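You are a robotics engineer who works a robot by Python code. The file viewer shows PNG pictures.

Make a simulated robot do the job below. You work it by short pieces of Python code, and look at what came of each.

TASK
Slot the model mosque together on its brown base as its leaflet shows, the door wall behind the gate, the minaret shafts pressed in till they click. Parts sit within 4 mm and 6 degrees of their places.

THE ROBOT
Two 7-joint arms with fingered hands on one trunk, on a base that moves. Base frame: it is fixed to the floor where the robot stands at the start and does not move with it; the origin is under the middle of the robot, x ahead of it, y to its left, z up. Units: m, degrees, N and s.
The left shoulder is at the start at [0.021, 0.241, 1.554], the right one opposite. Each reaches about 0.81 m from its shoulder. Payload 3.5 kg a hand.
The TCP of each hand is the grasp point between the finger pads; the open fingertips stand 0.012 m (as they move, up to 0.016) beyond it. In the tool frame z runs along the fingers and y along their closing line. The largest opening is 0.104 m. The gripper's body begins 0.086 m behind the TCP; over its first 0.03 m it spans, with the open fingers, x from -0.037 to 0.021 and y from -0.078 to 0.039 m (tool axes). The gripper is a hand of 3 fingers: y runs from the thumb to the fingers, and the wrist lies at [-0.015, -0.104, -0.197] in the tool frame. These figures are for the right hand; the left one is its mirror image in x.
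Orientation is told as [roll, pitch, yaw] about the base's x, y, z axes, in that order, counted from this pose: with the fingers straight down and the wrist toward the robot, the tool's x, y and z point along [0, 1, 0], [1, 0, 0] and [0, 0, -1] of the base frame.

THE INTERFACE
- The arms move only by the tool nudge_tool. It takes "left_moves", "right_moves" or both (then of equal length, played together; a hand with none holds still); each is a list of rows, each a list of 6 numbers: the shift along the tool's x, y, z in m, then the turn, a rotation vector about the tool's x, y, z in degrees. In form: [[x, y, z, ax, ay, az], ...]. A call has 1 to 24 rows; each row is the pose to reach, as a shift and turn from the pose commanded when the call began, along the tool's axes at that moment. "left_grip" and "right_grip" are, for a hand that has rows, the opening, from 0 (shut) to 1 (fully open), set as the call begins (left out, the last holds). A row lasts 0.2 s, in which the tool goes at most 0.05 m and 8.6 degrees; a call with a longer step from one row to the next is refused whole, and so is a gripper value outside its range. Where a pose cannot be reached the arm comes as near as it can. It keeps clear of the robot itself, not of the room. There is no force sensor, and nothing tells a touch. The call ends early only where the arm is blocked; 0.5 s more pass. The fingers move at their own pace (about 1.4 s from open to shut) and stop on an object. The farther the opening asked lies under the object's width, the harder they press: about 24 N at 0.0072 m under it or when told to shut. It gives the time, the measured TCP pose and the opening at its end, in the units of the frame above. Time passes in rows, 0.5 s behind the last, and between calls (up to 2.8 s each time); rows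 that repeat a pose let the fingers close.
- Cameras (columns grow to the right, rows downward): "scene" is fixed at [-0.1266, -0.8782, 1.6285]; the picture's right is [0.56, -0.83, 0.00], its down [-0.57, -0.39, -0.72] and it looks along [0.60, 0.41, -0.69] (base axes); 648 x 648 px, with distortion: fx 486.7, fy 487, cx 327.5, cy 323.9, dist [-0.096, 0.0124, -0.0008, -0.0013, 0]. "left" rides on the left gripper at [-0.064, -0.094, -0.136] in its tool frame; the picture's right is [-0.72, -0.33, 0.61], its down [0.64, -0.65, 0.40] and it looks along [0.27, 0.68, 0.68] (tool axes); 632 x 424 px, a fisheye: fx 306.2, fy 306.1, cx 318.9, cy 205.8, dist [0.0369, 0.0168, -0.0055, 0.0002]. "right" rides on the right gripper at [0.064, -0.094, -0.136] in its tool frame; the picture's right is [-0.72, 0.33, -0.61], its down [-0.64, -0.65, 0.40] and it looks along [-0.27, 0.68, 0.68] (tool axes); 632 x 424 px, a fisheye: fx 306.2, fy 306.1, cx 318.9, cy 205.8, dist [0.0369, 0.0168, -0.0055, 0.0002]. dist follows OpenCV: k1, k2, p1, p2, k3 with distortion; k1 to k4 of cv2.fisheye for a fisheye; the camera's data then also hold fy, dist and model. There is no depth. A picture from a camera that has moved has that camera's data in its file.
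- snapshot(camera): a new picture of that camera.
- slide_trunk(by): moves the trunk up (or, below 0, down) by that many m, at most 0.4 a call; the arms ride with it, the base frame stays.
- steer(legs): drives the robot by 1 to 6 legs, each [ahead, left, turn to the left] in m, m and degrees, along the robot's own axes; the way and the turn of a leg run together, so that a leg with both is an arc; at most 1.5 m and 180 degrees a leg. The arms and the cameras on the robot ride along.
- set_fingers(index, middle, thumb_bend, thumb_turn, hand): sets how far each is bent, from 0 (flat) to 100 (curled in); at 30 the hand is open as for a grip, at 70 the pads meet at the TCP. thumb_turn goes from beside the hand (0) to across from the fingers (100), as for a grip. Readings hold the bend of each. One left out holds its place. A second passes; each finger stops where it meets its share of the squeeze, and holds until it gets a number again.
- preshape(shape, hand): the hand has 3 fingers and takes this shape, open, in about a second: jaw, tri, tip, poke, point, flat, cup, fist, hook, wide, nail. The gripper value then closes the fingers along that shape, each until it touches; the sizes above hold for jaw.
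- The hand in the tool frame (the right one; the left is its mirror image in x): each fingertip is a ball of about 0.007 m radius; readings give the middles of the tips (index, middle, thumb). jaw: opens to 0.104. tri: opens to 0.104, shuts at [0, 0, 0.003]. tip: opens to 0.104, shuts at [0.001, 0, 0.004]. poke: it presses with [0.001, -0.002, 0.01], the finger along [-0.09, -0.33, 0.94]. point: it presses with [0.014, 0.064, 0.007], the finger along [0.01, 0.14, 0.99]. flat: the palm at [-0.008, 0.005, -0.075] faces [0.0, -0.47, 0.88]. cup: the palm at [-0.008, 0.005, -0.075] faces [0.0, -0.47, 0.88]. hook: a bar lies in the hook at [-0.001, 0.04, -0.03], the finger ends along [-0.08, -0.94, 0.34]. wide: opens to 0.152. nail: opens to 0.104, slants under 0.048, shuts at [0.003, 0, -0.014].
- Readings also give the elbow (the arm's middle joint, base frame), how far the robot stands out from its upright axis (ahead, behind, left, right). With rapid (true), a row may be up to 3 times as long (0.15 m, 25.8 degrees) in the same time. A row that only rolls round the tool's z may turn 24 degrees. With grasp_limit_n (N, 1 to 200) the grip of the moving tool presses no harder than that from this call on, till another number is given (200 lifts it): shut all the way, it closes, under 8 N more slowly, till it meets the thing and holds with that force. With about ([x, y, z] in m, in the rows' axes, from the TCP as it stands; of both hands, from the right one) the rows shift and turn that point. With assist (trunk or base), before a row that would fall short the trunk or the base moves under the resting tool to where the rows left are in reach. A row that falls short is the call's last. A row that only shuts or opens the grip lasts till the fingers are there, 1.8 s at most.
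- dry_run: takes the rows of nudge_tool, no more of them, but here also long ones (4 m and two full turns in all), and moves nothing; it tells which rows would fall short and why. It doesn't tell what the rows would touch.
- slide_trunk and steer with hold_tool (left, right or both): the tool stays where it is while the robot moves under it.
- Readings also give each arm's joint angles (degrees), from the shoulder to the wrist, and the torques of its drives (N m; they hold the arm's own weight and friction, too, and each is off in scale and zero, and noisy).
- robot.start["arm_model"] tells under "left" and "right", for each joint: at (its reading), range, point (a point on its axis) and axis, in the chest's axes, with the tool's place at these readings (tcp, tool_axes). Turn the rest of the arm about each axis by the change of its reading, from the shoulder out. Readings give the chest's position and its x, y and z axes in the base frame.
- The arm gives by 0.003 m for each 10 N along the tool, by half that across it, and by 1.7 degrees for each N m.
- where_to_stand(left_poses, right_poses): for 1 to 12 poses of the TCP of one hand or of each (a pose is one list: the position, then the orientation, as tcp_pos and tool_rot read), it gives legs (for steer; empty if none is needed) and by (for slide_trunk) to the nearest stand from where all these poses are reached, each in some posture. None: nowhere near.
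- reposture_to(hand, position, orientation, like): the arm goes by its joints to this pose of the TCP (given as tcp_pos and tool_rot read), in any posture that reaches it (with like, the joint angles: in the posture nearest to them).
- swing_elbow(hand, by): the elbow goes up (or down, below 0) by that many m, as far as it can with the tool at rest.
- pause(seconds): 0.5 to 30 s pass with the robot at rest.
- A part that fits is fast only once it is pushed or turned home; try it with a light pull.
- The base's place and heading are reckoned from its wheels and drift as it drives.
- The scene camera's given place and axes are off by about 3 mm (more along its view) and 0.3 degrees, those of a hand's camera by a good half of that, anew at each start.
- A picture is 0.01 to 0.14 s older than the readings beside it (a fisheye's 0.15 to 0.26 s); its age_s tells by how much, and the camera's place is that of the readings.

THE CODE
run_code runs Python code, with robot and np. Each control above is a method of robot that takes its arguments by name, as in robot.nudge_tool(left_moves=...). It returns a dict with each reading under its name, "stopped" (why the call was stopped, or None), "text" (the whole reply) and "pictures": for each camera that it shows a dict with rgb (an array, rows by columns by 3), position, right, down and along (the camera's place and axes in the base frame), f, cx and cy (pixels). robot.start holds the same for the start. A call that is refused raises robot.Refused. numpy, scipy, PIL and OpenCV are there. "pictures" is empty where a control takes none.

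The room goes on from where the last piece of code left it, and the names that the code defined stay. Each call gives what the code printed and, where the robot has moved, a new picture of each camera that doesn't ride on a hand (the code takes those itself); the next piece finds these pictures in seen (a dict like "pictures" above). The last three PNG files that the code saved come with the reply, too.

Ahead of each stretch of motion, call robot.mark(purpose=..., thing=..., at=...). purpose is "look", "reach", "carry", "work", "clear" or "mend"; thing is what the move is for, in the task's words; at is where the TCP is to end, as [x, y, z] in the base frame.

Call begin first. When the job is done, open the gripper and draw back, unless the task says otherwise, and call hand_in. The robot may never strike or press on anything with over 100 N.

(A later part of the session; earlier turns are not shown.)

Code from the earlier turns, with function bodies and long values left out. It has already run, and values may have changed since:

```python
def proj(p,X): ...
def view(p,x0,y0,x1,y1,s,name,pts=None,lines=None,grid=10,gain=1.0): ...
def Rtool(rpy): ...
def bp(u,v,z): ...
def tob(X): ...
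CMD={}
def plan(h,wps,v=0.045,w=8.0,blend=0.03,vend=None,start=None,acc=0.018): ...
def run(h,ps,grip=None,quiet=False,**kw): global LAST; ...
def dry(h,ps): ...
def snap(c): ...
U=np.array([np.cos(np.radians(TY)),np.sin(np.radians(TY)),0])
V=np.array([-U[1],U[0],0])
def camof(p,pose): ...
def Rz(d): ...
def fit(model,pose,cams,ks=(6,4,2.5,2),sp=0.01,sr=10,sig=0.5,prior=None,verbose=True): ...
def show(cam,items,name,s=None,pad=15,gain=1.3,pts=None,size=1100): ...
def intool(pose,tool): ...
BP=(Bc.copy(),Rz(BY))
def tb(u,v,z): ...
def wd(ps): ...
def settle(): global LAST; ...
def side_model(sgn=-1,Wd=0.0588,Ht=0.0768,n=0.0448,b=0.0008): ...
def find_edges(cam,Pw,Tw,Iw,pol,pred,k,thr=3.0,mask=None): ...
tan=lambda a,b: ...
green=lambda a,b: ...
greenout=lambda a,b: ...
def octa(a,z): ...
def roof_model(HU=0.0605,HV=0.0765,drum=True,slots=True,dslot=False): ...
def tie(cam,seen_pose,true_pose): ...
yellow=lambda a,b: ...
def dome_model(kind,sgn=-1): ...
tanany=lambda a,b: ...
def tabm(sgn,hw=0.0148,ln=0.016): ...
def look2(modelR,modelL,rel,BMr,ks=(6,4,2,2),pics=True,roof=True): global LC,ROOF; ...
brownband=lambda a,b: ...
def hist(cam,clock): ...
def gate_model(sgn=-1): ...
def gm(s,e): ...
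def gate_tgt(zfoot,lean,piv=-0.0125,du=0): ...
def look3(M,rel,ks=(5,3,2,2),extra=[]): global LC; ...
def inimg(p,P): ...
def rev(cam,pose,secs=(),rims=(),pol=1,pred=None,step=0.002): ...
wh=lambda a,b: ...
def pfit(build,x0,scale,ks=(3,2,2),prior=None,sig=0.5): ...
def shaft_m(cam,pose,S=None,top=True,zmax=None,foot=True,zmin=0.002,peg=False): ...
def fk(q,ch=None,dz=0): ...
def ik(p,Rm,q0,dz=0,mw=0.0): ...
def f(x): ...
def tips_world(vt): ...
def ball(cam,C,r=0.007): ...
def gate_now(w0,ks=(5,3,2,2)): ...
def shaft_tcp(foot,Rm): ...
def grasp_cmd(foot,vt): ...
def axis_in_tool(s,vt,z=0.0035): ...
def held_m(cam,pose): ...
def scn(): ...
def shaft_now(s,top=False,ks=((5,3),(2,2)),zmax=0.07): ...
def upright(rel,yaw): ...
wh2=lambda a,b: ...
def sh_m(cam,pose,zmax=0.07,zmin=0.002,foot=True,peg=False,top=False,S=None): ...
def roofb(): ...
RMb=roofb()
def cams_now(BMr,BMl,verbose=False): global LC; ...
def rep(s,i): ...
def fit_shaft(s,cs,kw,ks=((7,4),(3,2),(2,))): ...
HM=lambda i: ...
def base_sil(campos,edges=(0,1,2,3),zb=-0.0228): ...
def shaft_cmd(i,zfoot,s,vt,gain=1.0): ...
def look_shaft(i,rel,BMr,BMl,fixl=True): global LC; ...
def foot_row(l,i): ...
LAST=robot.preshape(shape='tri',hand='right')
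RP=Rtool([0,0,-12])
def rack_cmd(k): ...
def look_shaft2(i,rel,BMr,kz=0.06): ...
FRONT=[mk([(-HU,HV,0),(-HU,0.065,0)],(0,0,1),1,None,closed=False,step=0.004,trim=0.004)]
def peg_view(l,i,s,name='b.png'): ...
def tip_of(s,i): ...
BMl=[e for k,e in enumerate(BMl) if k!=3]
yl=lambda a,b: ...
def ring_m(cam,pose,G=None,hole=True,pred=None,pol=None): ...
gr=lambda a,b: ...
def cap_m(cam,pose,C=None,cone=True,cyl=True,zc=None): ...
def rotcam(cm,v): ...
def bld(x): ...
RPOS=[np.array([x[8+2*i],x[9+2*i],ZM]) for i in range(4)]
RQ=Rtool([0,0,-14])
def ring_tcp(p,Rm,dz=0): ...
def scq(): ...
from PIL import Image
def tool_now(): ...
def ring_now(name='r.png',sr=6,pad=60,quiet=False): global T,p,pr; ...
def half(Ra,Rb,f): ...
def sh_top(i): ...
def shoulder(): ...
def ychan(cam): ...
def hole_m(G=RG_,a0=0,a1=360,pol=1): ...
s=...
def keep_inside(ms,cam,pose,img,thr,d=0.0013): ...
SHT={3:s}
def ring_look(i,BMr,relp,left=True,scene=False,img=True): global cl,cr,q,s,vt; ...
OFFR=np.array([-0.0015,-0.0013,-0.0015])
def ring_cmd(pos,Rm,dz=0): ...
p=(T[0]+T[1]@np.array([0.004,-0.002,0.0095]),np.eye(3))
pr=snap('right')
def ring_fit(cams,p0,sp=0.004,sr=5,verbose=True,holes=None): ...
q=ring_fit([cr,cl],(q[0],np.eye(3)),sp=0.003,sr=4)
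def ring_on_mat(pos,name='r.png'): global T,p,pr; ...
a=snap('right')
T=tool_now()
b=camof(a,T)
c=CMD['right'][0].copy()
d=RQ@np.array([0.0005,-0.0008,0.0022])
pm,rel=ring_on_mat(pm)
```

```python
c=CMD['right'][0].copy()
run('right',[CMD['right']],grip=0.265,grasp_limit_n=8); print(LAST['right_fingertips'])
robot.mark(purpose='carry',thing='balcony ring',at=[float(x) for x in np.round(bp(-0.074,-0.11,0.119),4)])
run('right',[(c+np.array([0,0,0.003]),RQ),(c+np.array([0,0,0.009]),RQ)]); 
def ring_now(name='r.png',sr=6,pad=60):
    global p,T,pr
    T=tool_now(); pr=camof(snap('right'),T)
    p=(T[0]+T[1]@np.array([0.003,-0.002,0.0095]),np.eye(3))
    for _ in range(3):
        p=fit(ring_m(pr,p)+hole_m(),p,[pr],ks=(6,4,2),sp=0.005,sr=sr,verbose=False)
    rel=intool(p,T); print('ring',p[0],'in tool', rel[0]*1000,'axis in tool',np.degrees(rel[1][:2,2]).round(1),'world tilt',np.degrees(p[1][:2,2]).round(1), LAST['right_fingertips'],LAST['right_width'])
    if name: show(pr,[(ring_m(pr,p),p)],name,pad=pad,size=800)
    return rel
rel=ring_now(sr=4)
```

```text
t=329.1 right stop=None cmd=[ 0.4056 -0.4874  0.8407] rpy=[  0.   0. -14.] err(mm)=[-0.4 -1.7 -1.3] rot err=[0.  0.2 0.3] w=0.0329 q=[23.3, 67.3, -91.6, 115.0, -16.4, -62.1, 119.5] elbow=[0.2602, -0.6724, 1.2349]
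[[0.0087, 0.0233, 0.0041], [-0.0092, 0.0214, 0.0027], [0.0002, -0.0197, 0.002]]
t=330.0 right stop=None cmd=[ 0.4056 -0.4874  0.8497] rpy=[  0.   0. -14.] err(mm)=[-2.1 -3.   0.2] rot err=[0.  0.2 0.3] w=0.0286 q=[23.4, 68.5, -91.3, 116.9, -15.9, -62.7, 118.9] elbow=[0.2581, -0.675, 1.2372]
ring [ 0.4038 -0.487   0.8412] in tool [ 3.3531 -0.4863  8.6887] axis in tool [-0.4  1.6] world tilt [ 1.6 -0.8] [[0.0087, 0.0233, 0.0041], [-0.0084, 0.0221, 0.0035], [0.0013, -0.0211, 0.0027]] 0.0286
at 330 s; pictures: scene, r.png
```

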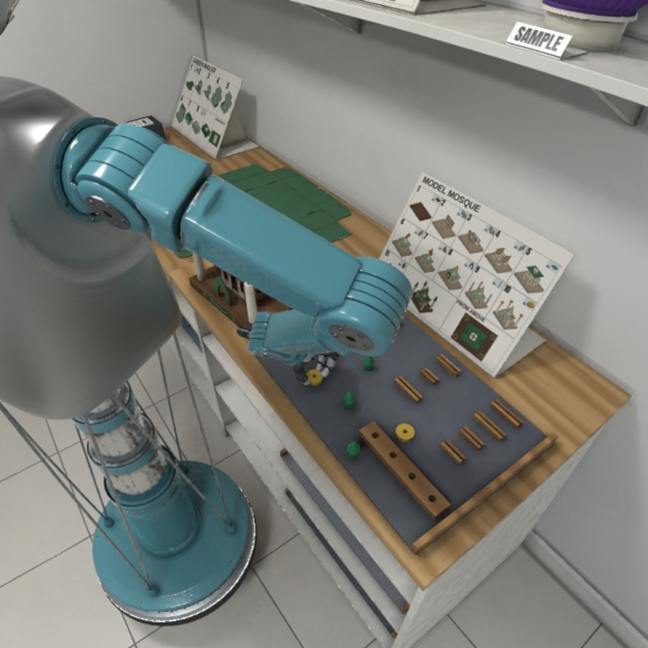

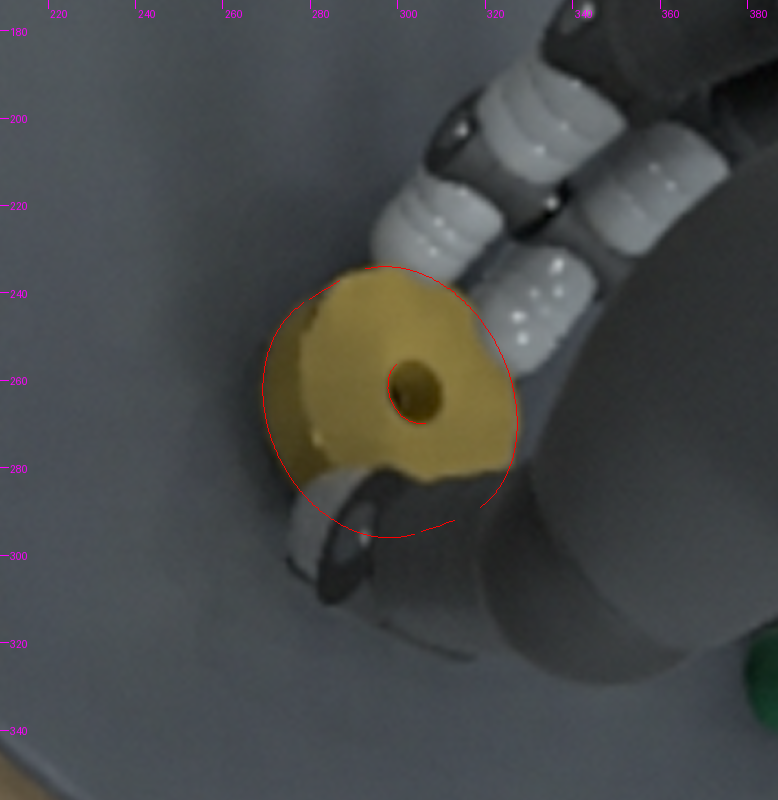

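```python
TO=np.array([-0.003,-0.001,-0.0025])
RF=Rtool([0,0,-15]); Rh=half(RF,upright(rel,-15),0.5)
relp=np.array([0.003,0.0,0.0095])
hov=sh_top(1)+np.array([0,0,0.026])-Rh@relp-TO
c=CMD['right'][0].copy()
wps=[(c+np.array([0.006,0.008,0.05]),RQ,0.03),(bp(-0.07,-0.21,0.128),RQ),(bp(-0.069,-0.15,0.158),Rh),(hov+np.array([0,0,0.011]),Rh),(hov,Rh,0.008)]
ps=plan('right',wps,v=0.042)
print(len(ps),wd(ps)); 
for a in ps: print(tob(a[0])[0].round(3), end=' ')
assert wd(ps).min()>=0.26
run('right',ps); settle()
pr=snap('right')
print([ (e['P'][0].round(3),e['P'][-1].round(3)) for e in FRONT])
Image.fromarray(pr['rgb']).resize((1264,848),Image.LANCZOS).save('r.png')
```

```text
10 [0.34 0.31 0.29 0.28 0.27 0.27 0.27 0.29 0.3  0.3 ]
[-0.084 -0.33   0.019] [-0.082 -0.323  0.047] [-0.079 -0.295  0.073] [-0.075 -0.262  0.094] [-0.072 -0.23   0.115] [-0.07  -0.196  0.135] [-0.069 -0.161  0.152] [-0.071 -0.129  0.158] [-0.073 -0.113  0.155] [-0.073 -0.112  0.147] t=332.5 right stop=None cmd=[ 0.4656 -0.2751  0.9921] rpy=[ -0.2  -0.8 -15. ] err(mm)=[-0.8 -1.3 -0.1] rot err=[-0.1 -0.1  0.4] w=0.0287 q=[43.1, 35.5, -81.9, 129.1, 8.7, -108.3, 102.0] elbow=[0.3642, -0.5431, 1.1745]
t=333.0 right stop=None cmd=[ 0.4656 -0.2751  0.9921] rpy=[ -0.2  -0.8 -15. ] err(mm)=[-0.9 -1.2 -0.1] rot err=[ 0.  -0.   0.4] w=0.0282 q=[43.0, 35.6, -81.9, 129.2, 8.7, -108.3, 102.0] elbow=[0.3642, -0.5431, 1.1745]
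[(array([-0.1 ,  0.13,  0.  ]), array([-0.1  ,  0.069,  0.   ]))]
at 333 s; pictures: scene, r.png
```

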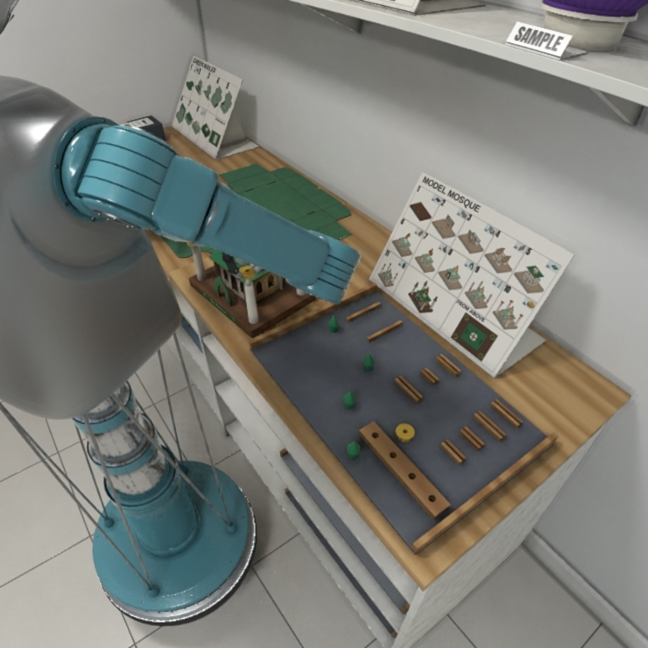

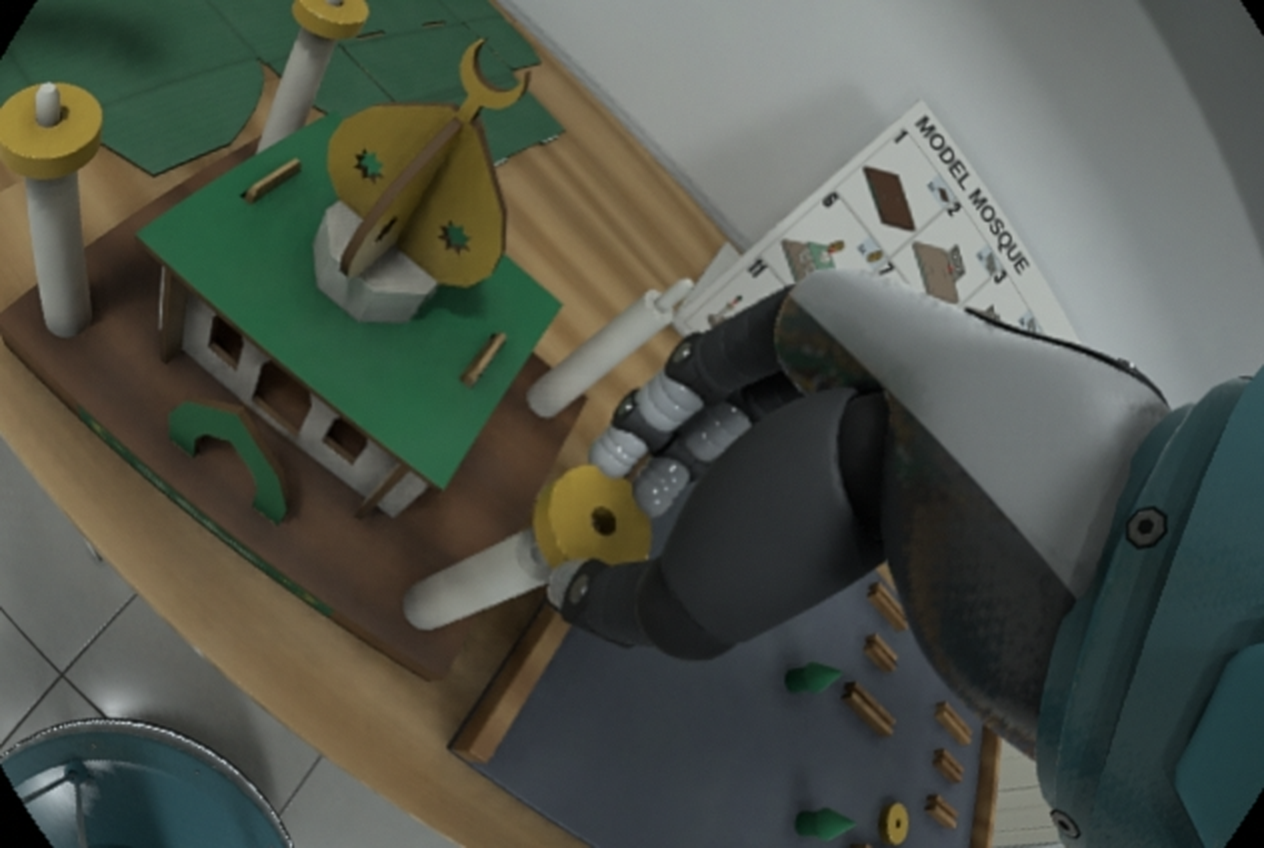

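```python
BMr=base_sil(pr['position'],(0,3))+RMb
try:
    cr,cl,vt=cams_now(BMr,BMl,verbose=True)
    show(cr,[(BMr,BP)],'l.png',pad=10)
except Exception as e: print(e)
relq=(relp,Rh.T)
d=ring_look(1,BMr,relq,scene=True)
```

```text
fit n [166] mad px [0.1] sd mm [0.27 0.08 0.14] deg [0.07 0.13 0.06]
   model seen off by [ 1.12 -0.04 -2.27] [-0.34  0.01 -0.5 ]
  fit n [182] mad px [0.07] sd mm [0.22 0.3  0.19] deg [0.09 0.08 0.1 ]
   model seen off by [ 0.15  0.06 -0.04] [-0.02 -0.05  0.09]
tool err [-2.32 -3.19  0.17] [ 0.34 -0.01  0.5 ]
tool err [-2.32 -3.21  0.13] [ 0.34 -0.03  0.51]
  fit n [57, 30, 37, 82] mad px [0.2, 0.31, 1.58, 0.17] sd mm [0.14 0.11 0.15] deg [0.53 0.62 3.  ]
  fit n [109, 75, 124] mad px [0.19, 0.49, 0.16] sd mm [0.11 0.12 0.24] deg [0.15 0.13 0.7 ]
shaft [ -74.4778 -110.4249    0.9768] [ 0.1 -0.6] | ring-shoulder [ 0.4 -0.  27.3] tilt [2.1 1.3] in tool [ 4.6  0.6 10.2] tau [7.44, 1.55, 3.9, 4.16]
at 333 s; pictures: l.png, t.png, r.png
```

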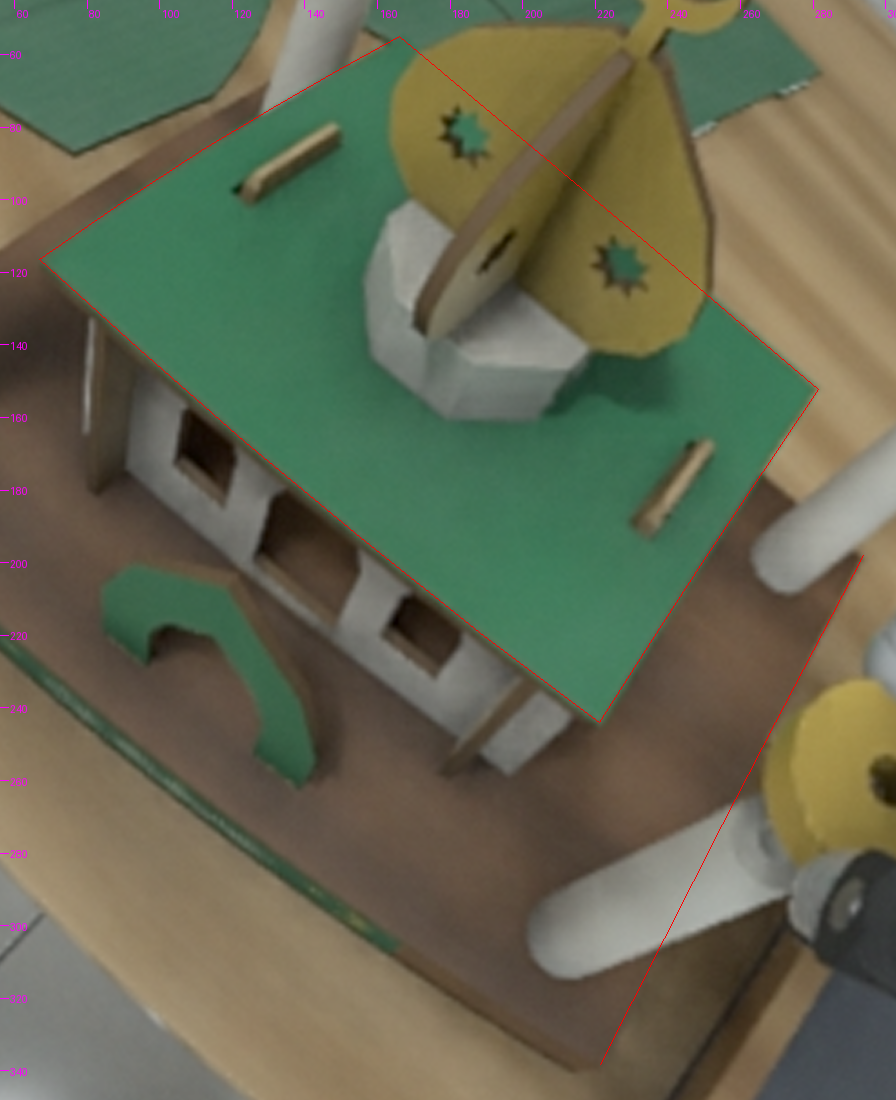

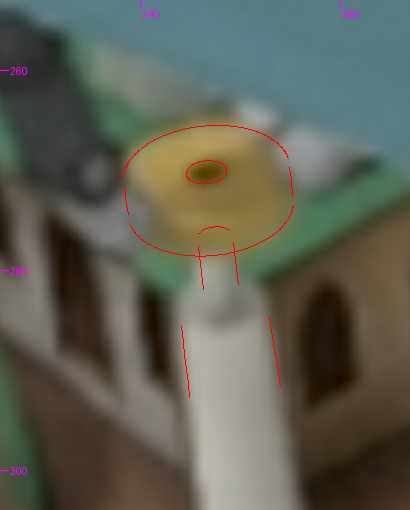

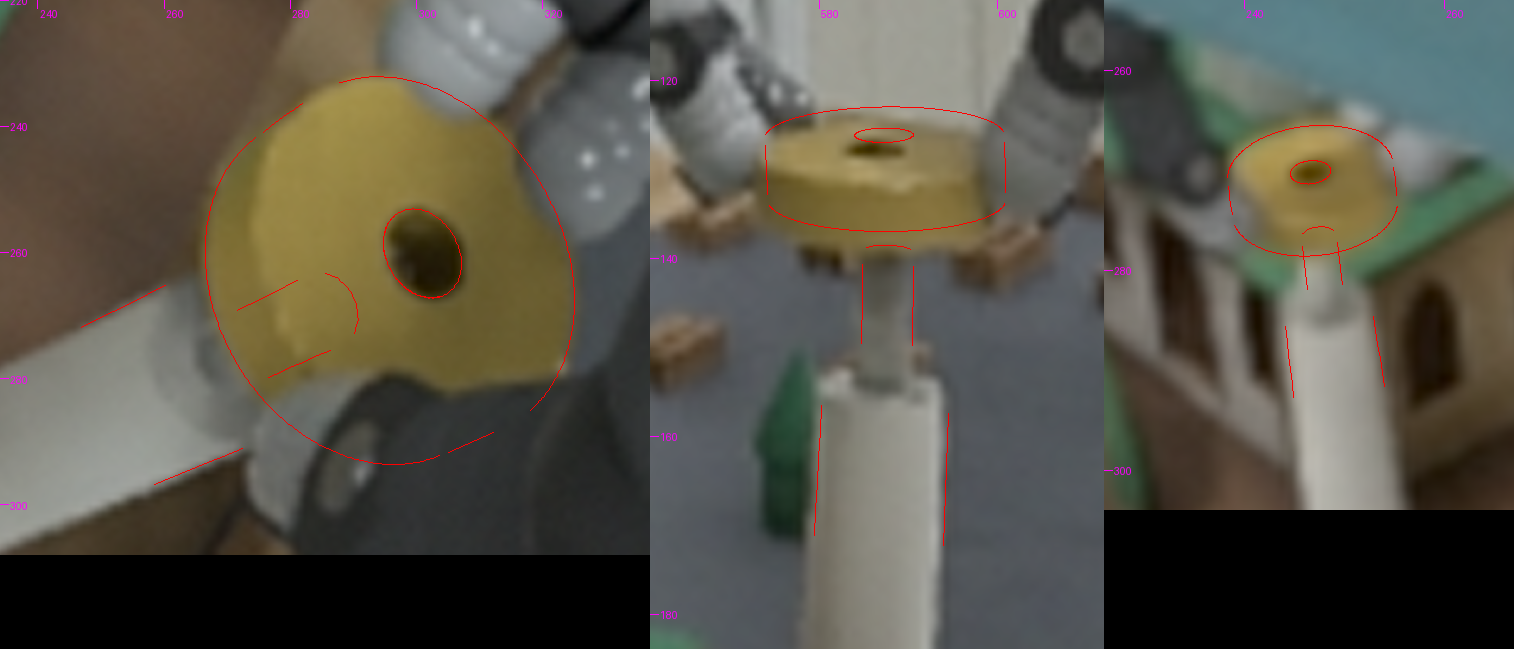

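```python
SHT[1]=s; relq=intool(q,vt)
c,Rc=CMD['right']
run('right',[(c+np.array([-0.0005,0.0,-z]),Rc) for z in (0.004,0.0075,0.011)]); settle()
d=ring_look(1,BMr,relq,scene=True)
```

```text
t=334.1 right stop=None cmd=[ 0.4651 -0.2751  0.9811] rpy=[ -0.2  -0.8 -15. ] err(mm)=[-0.5 -1.9 -0.8] rot err=[ 0.  -0.   0.4] w=0.029 q=[41.9, 35.6, -82.7, 127.5, 7.3, -106.4, 102.3] elbow=[0.3619, -0.5433, 1.1695]
t=334.6 right stop=None cmd=[ 0.4651 -0.2751  0.9811] rpy=[ -0.2  -0.8 -15. ] err(mm)=[-0.4 -1.8 -0.8] rot err=[ 0.  -0.   0.4] w=0.0282 q=[42.0, 35.6, -82.7, 127.5, 7.3, -106.4, 102.3] elbow=[0.3619, -0.5433, 1.1695]
tool err [-2.41 -2.81 -1.04] [ 0.27 -0.06  0.46]
  fit n [58, 26, 60, 87] mad px [0.21, 0.87, 0.36, 0.66] sd mm [0.13 0.09 0.13] deg [0.46 0.65 2.99]
  fit n [110, 75, 124] mad px [0.16, 0.47, 0.15] sd mm [0.11 0.12 0.24] deg [0.14 0.13 0.7 ]
shaft [ -74.5747 -110.4337    1.096 ] [ 0.3 -0.7] | ring-shoulder [ 0.2 -0.5 13.5] tilt [1.6 4.8] in tool [ 3.7  1.4 11.8] tau [7.74, 1.58, 3.88, 4.09]
at 335 s; pictures: scene, t.png, r.png
```

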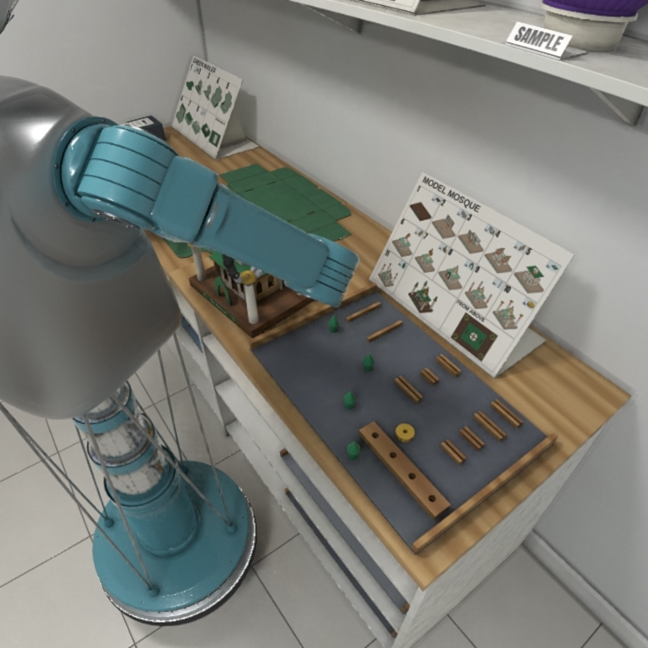

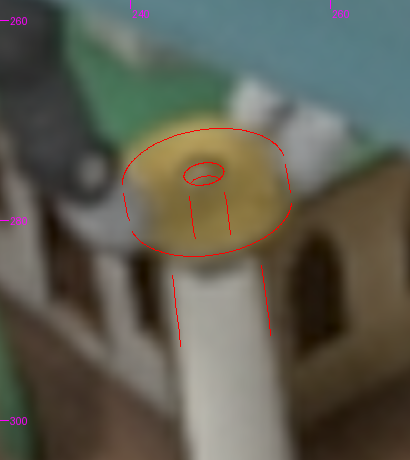

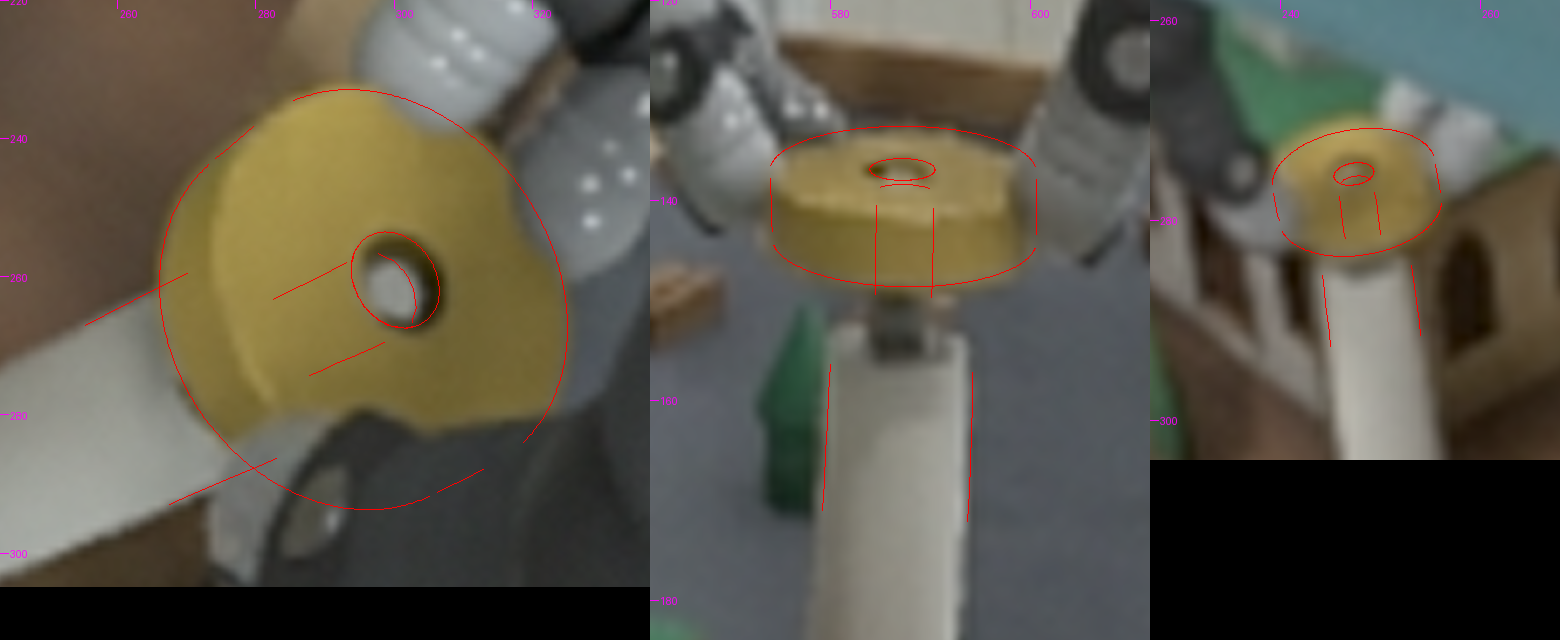

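```python
relq=(np.array([0.0042,0.001,0.0105]),Rh.T)
c,Rc=CMD['right']
run('right',[(c+np.array([0.0,0.0003,-z]),Rc) for z in (0.004,0.009,0.0125,0.0148)]); settle()
d=ring_look(1,BMr,relq,scene=True)
```

```text
t=335.9 right stop=None cmd=[ 0.4651 -0.2748  0.9663] rpy=[ -0.2  -0.8 -15. ] err(mm)=[-2.4 -0.  -0.8] rot err=[-0.1 -0.1  0.2] w=0.0273 q=[40.8, 35.3, -83.5, 125.5, 5.6, -104.5, 102.8] elbow=[0.3547, -0.5412, 1.1632]
t=336.4 right stop=None cmd=[ 0.4651 -0.2748  0.9663] rpy=[ -0.2  -0.8 -15. ] err(mm)=[-1.1 -1.3 -0.8] rot err=[-0.  -0.1  0.3] w=0.0268 q=[40.7, 35.3, -83.5, 125.3, 5.6, -104.4, 102.8] elbow=[0.3547, -0.5412, 1.1632]
tool err [-2.81 -2.22  0.01] [0.27 0.06 0.5 ]
  fit n [60, 19, 58, 80] mad px [0.16, 0.56, 0.23, 0.39] sd mm [0.12 0.09 0.12] deg [0.49 0.63 2.42]
  fit n [108, 75, 118] mad px [0.13, 0.48, 0.17] sd mm [0.11 0.11 0.24] deg [0.15 0.13 0.7 ]
shaft [ -74.8489 -110.5483    1.2533] [ 0.5 -0.7] | ring-shoulder [-0.2  0.6  0.6] tilt [2.6 4. ] in tool [ 4.   1.4 10.8] tau [6.57, 0.3, 3.48, 4.12]
at 336 s; pictures: scene, t.png, r.png
```

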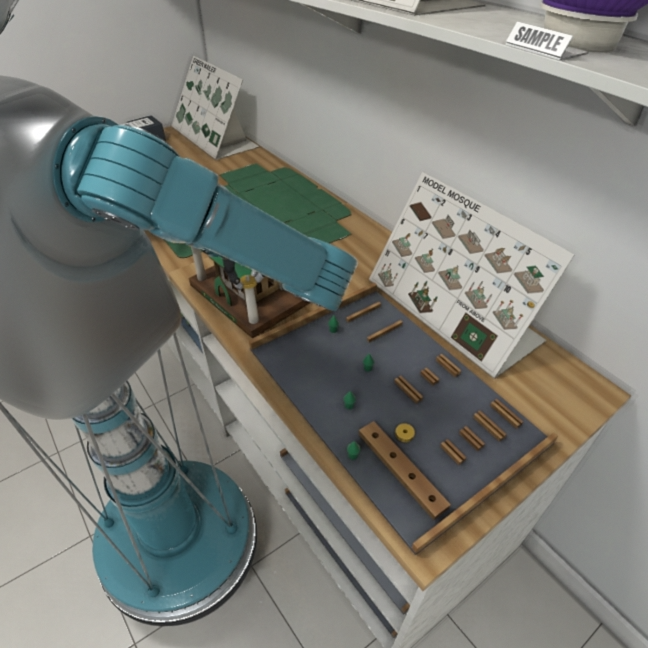

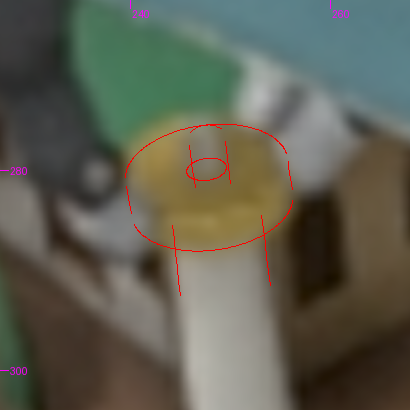

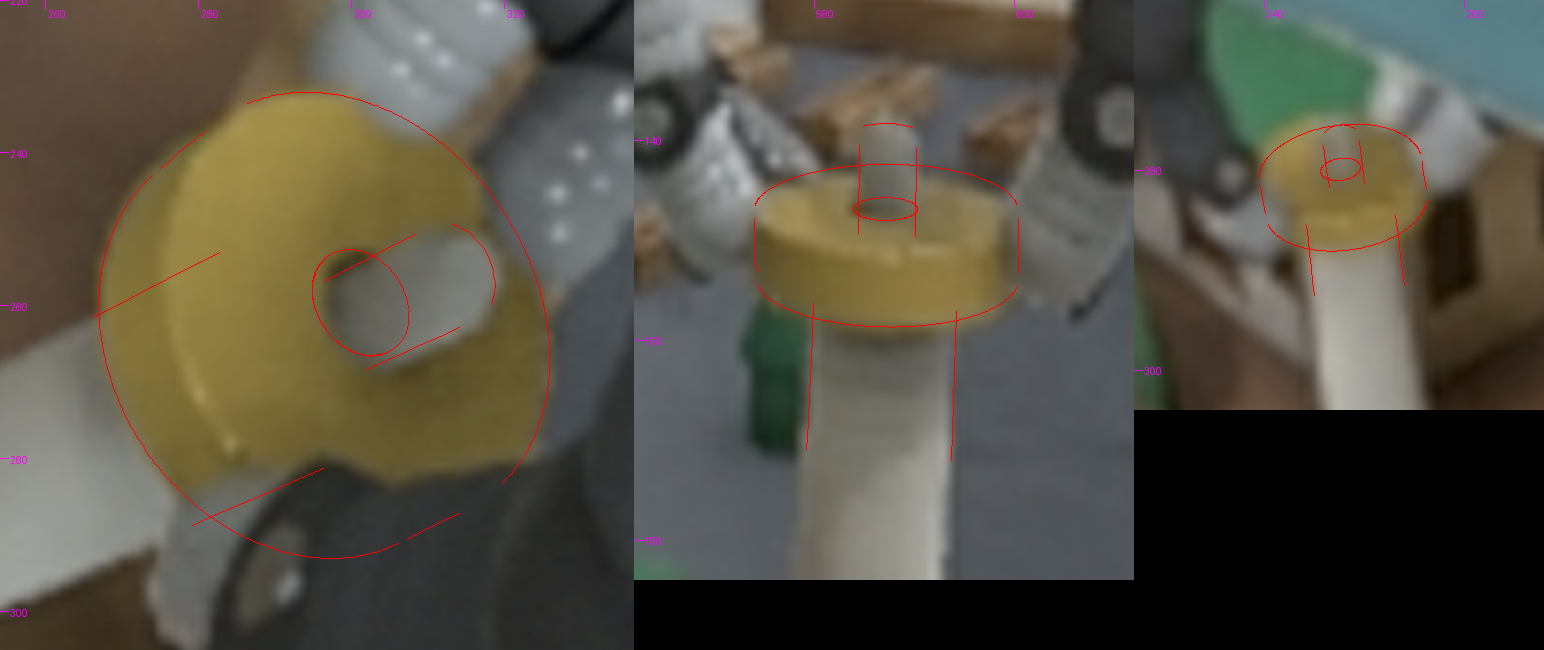

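```python
SHT[1]=s
c,Rc=CMD['right']
robot.mark(purpose='clear',thing='balcony ring',at=[float(x) for x in np.round(c+np.array([0,0,0.045]),4)])
run('right',[CMD['right']],grip=0.46,grasp_limit_n=8)
print(LAST['right_fingertips'])
S_=scq()
pts=[tb(u,v,0.847) for u in (0.549,0.567,0.585) for v in (-0.46,-0.50,-0.54,-0.58,-0.62)]+[tb(0.624,-0.516,0.838),tb(0.515,-0.495,0.829)]
view(S_,335,400,465,530,8,'s.png',pts=np.array(proj(S_,np.array(pts))))
print(RP if 'RP' in globals() else None)
```

```text
t=337.8 right stop=None cmd=[ 0.4651 -0.2748  0.9663] rpy=[ -0.2  -0.8 -15. ] err(mm)=[-1.3 -1.1 -1.2] rot err=[ 0.  -0.   0.3] w=0.0447 q=[40.7, 35.2, -83.6, 125.3, 5.6, -104.3, 102.8] elbow=[0.3571, -0.5387, 1.1662]
[[0.0093, 0.0308, 0.0052], [-0.0091, 0.0311, 0.0034], [0.0, -0.0318, 0.0031]]
Traceback (most recent call last):
  File "code221", line 9, in <module>
    view(S_,335,400,465,530,8,'s.png',pts=np.array(proj(S_,np.array(pts))))
    ~~~~^^^^^^^^^^^^^^^^^^^^^^^^^^^^^^^^^^^^^^^^^^^^^^^^^^^^^^^^^^^^^^^^^^^
  File "code3", line 61, in view
    for u,v in proj(p,pts):
               ~~~~^^^^^^^
  File "code3", line 11, in proj
    X=np.atleast_2d(np.asarray(X,float)); c=(X-p['position'])@Rcam(p).T
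                                             ~^~~~~~~~~~~~~~
ValueError: operands could not be broadcast together with shapes (17,2) (3,)
at 338 s; pictures: scene
```

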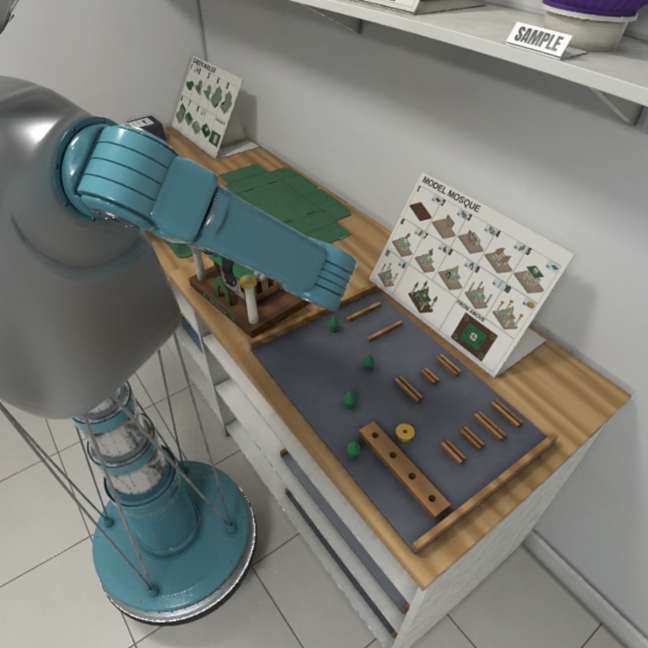

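```python
view(S_,335,400,465,530,8,'s.png',pts=np.array(pts))
def onz(cam,uv,z):
    from scipy.optimize import least_squares
    r=least_squares(lambda x:(proj(cam,[x[0],x[1],z])[0]-uv),[0.4,-0.6]); return np.array([*r.x,z])
def tuv(X): return np.array([np.dot(X[:2],U[:2]),np.dot(X[:2],V[:2]),X[2]])
print(tuv(tb(0.6,-0.5,0.8)))
```

```text
[ 0.6 -0.5  0.8]
at 338 s; pictures: s.png
```

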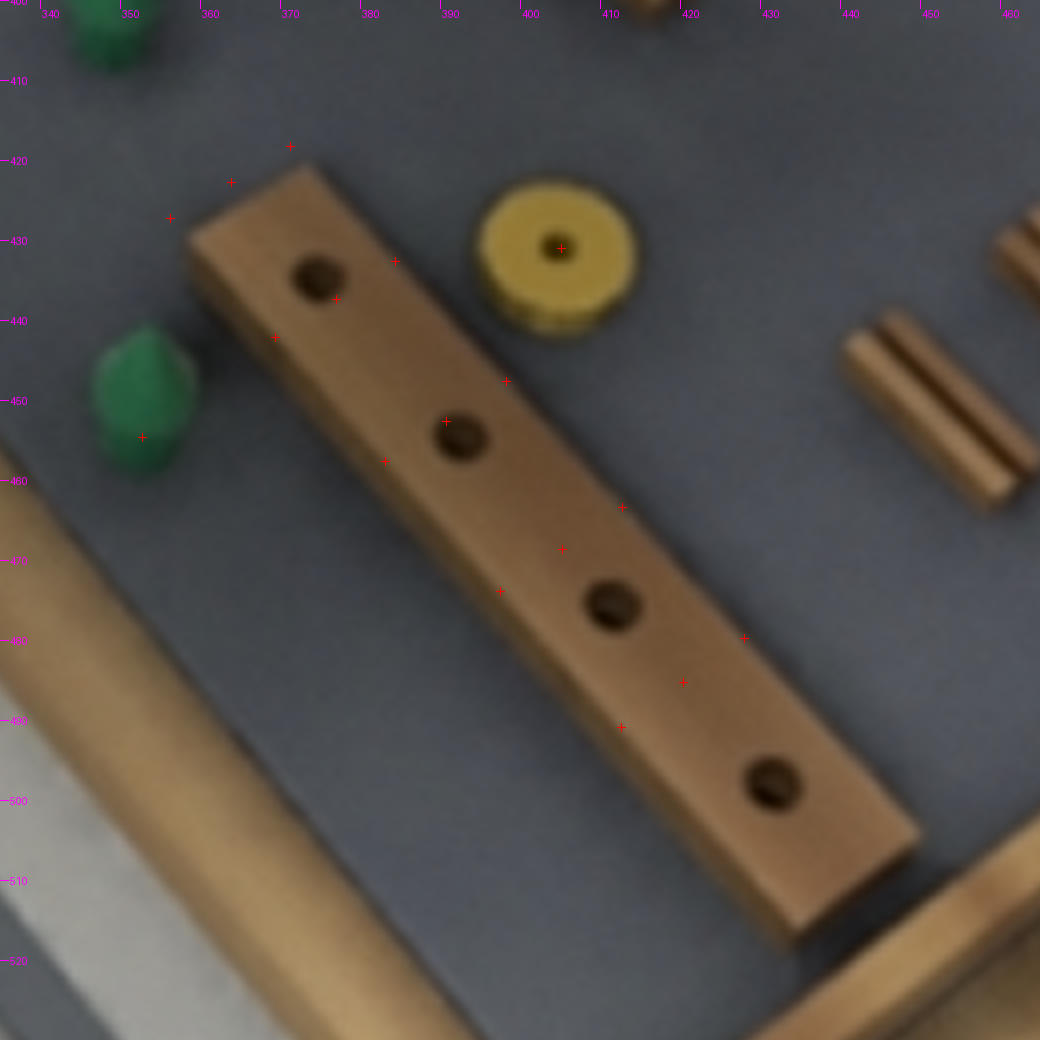

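```python
print(tuv(onz(S_,[442,443],0.838)), tuv(onz(S_,[404.7,430.9],0.8382)), tuv(onz(S_,[373.3,420.5],0.847)),tuv(onz(S_,[450,504],0.847)))
R4=Rtool([0,0,-68])
hv=ring_cmd(RPOS[3]+np.array([-0.001,0.0005,0]),R4,0.009)
up1=c+np.array([0,0,0.03])
ps1=plan('right',[(up1,Rc,0.02),(bp(-0.06,-0.165,0.155),Rtool([0,0,-17])),(tb(0.64,-0.30,0.975),Rtool([0,0,-35])),(hv+np.array([0.02,0.035,0.065]),Rtool([0,0,-64])),(hv+np.array([0,0,0.024]),R4),(hv,R4,0.012)])
print(len(ps1),wd(ps1)); dry('right',ps1)
for a in ps1: print(tuv(a[0]).round(3), end=' ')
```

```text
[ 0.663  -0.5764  0.838 ] [ 0.6234 -0.5152  0.8382] [ 0.5851 -0.4662  0.847 ] [ 0.5844 -0.6752  0.847 ]
15 [0.31 0.29 0.28 0.27 0.28 0.28 0.3  0.31 0.32 0.33 0.35 0.37 0.39 0.41 0.41]
every row is in reach
right fingertips at the last pose, as now bent (base frame): [[0.411, -0.734, 0.846], [0.394, -0.741, 0.847], [0.379, -0.679, 0.847]]
[ 0.533 -0.087  0.981] [ 0.539 -0.102  0.997] [ 0.556 -0.139  0.999] [ 0.576 -0.177  0.994] [ 0.595 -0.215  0.988] [ 0.615 -0.253  0.982] [ 0.634 -0.291  0.976] [ 0.638 -0.332  0.964] [ 0.635 -0.373  0.95 ] [ 0.632 -0.414  0.937] [ 0.629 -0.455  0.923] [ 0.626 -0.491  0.901] [ 0.623 -0.513  0.877] [ 0.622 -0.517  0.861] [ 0.622 -0.517  0.851]
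at 338 s; pictures: scene
```

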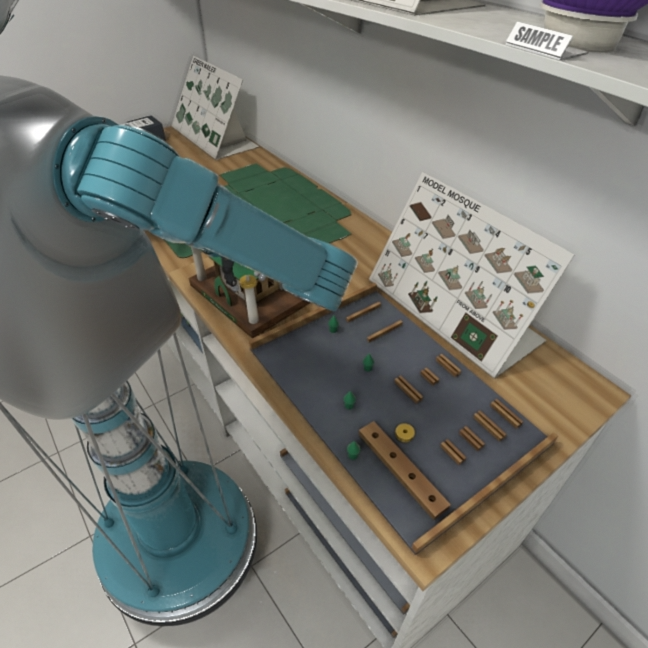

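```python
robot.mark(purpose='reach',thing='balcony ring',at=[float(x) for x in np.round(hv+OFFR-np.array([0,0,0.009]),4)])
run('right',ps1); settle()
pm,rel=ring_on_mat(RPOS[3])
pl=snap('left'); Image.fromarray(pl['rgb'][80:380,330:632]).resize((906,900),Image.LANCZOS).save('l.png')
```

```text
t=341.2 right stop=None cmd=[ 0.3918 -0.7074  0.8507] rpy=[  0.   0. -68.] err(mm)=[-1.1 -2.1 -1.8] rot err=[ 0.1 -0.1  0.3] w=0.0461 q=[15.9, 80.3, -79.7, 100.6, 11.8, -57.3, 146.4] elbow=[0.2362, -0.7018, 1.2951]
t=341.7 right stop=None cmd=[ 0.3918 -0.7074  0.8507] rpy=[  0.   0. -68.] err(mm)=[-1.  -2.1 -1.5] rot err=[ 0.  -0.1  0.4] w=0.0461 q=[15.9, 80.4, -79.7, 100.6, 11.8, -57.3, 146.4] elbow=[0.2362, -0.7018, 1.2951]
  fit n [109] mad px [0.09] sd mm [0.08 0.34 0.42] deg [0.27 0.27 0.3 ]
ring [ 0.3954 -0.7069  0.8303] on mat [ 0.3954 -0.7072  0.8298] in tool [ 5.0683 -0.3875 19.4089] free fit in tool [ 5.2461 -0.6684 18.9429] tcp [ 0.3908 -0.7095  0.8492]
at 342 s; pictures: scene, r.png, l.png
```

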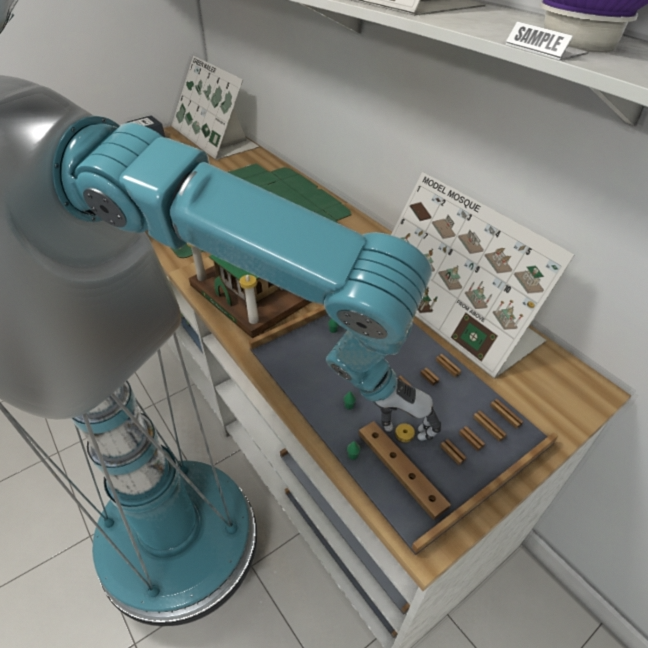

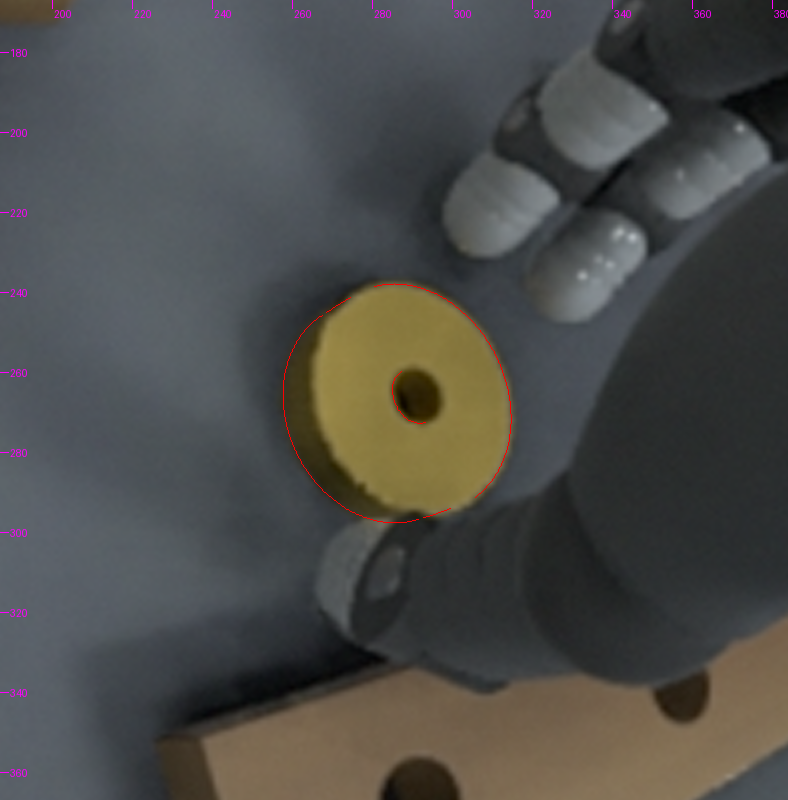

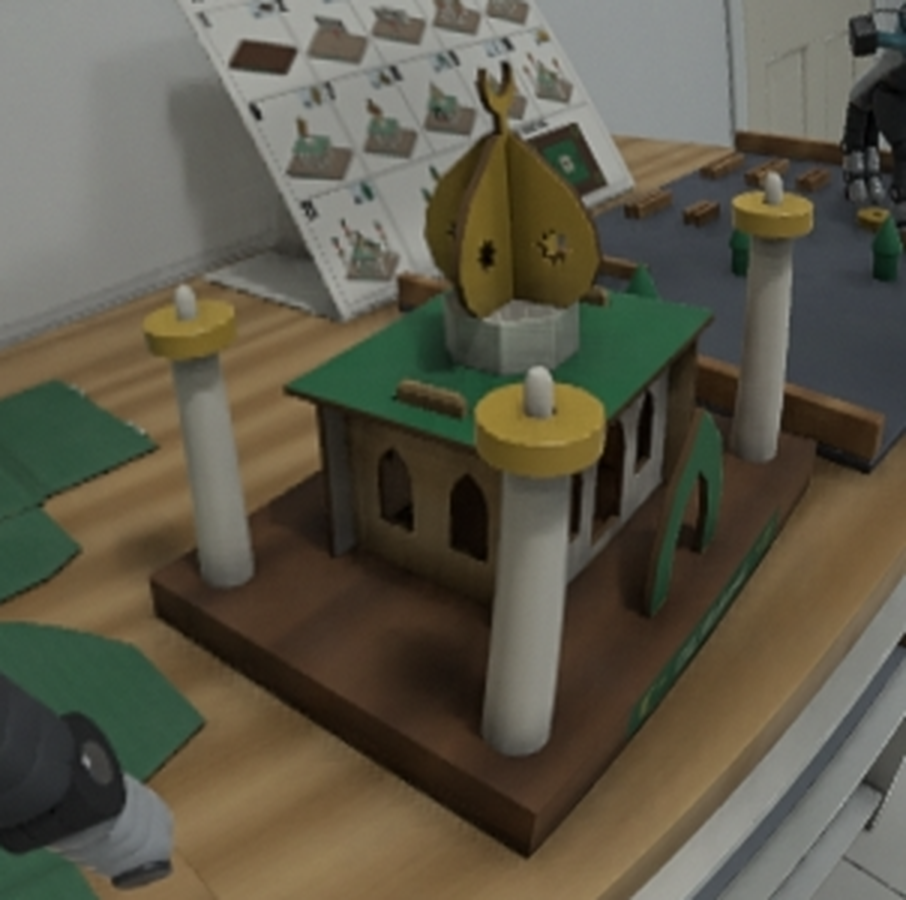

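```python
c=CMD['right'][0].copy(); d=R4@np.array([0.002,0.001,0.0092])
run('right',[(c+d*np.array([0.8,0.8,0.45]),R4),(c+d*np.array([1,1,0.8]),R4),(c+d,R4)]); settle()
print(LAST['right_joint torques'])
pm,rel=ring_on_mat(pm)
```

```text
t=342.6 right stop=None cmd=[ 0.394  -0.7076  0.8415] rpy=[  0.   0. -68.] err(mm)=[-0.  -1.6  0.1] rot err=[ 0.  -0.1  0.4] w=0.0461 q=[15.9, 78.7, -79.6, 98.3, 11.6, -56.7, 146.2] elbow=[0.2335, -0.6994, 1.2869]
t=343.1 right stop=None cmd=[ 0.394  -0.7076  0.8415] rpy=[  0.   0. -68.] err(mm)=[-0.1 -1.5  0.1] rot err=[ 0.  -0.1  0.4] w=0.0461 q=[15.9, 78.7, -79.6, 98.3, 11.6, -56.7, 146.2] elbow=[0.2335, -0.6994, 1.2869]
[3.17, 10.92, 2.46, 1.19, -0.3, -0.54, -0.02]
  fit n [99] mad px [0.09] sd mm [0.1  0.45 0.52] deg [0.27 0.27 0.3 ]
ring [ 0.3959 -0.7068  0.8303] on mat [ 0.3958 -0.7072  0.8298] in tool [ 2.5124 -1.0347 11.8044] free fit in tool [ 2.7081 -1.3293 11.3364] tcp [ 0.3939 -0.7091  0.8416]
at 343 s; pictures: scene, r.png
```

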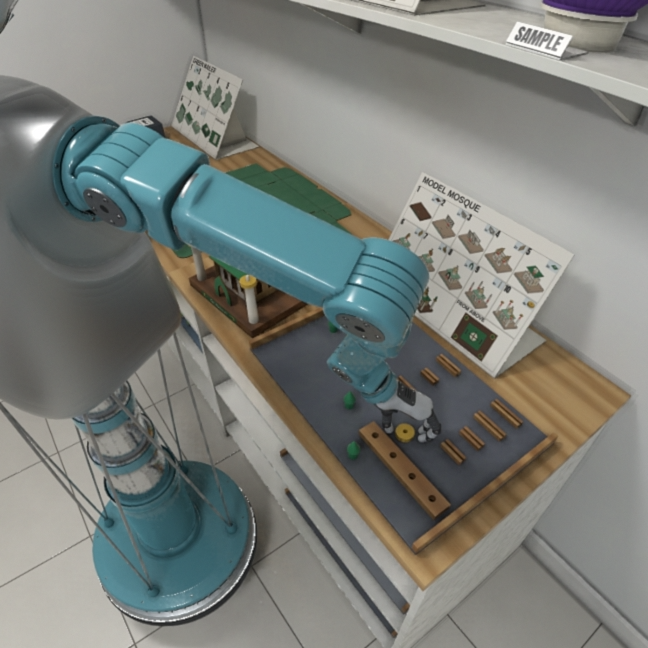

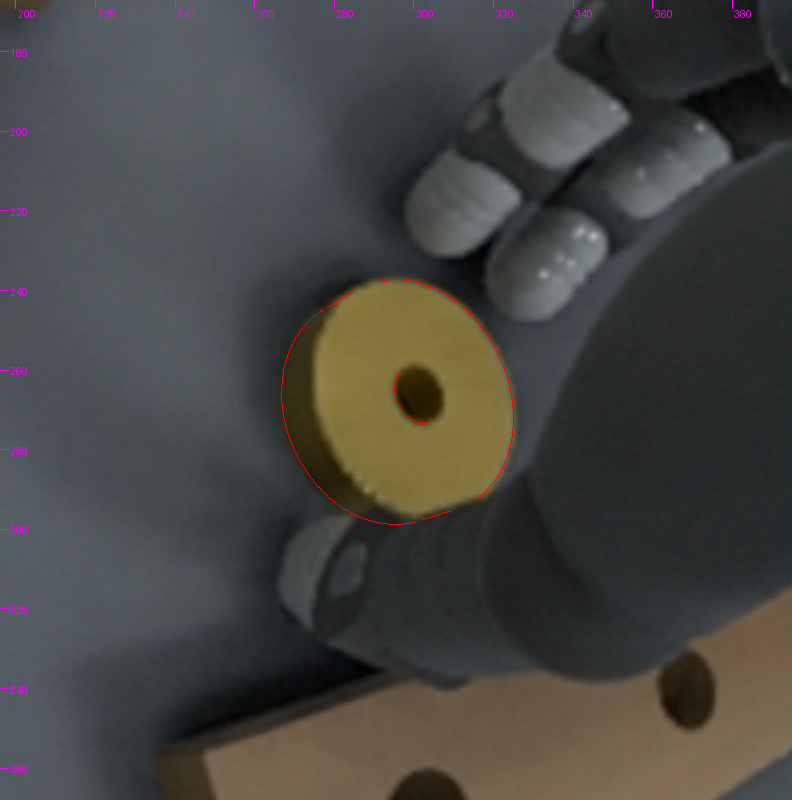

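```python
c=CMD['right'][0].copy()+R4@np.array([-0.0003,0,0.002])
run('right',[(c,R4)])
run('right',[CMD['right']],grip=0.265,grasp_limit_n=8); print(LAST['right_fingertips'])
robot.mark(purpose='carry',thing='balcony ring',at=[float(x) for x in np.round(bp(0.074,-0.11,0.119),4)])
run('right',[(c+np.array([0,0,0.003]),R4),(c+np.array([0,0,0.009]),R4)]); 
rel=ring_now(sr=4)
```

```text
t=343.5 right stop=None cmd=[ 0.3938 -0.7077  0.8395] rpy=[  0.   0. -68.] err(mm)=[ 0.7 -2.1  0.6] rot err=[-0.1 -0.1  0.4] w=0.0461 q=[15.8, 78.5, -79.6, 97.9, 11.5, -56.6, 146.2] elbow=[0.237, -0.6995, 1.2841]
t=344.2 right stop=None cmd=[ 0.3938 -0.7077  0.8395] rpy=[  0.   0. -68.] err(mm)=[-0.4 -2.1  1. ] rot err=[ 0.1 -0.2  0.4] w=0.0301 q=[15.8, 78.5, -79.6, 98.0, 11.6, -56.5, 146.2] elbow=[0.237, -0.6995, 1.2841]
[[0.0085, 0.0217, 0.0052], [-0.0088, 0.023, 0.0034], [-0.0004, -0.0264, 0.0037]]
t=345.1 right stop=None cmd=[ 0.3938 -0.7077  0.8485] rpy=[  0.   0. -68.] err(mm)=[-1.2 -1.1  0.8] rot err=[-0.1 -0.1  0.4] w=0.0289 q=[15.8, 79.9, -79.3, 100.1, 11.9, -57.3, 146.1] elbow=[0.2346, -0.7011, 1.2943]
ring [ 0.3947 -0.7053  0.8418] in tool [ 3.2779 -2.3925  7.5507] axis in tool [0.1 3.1] world tilt [ 1.2 -2.8] [[0.0087, 0.0197, 0.0038], [-0.0092, 0.0214, 0.0026], [-0.0012, -0.0242, 0.0034]] 0.0289
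at 345 s; pictures: scene, r.png
```

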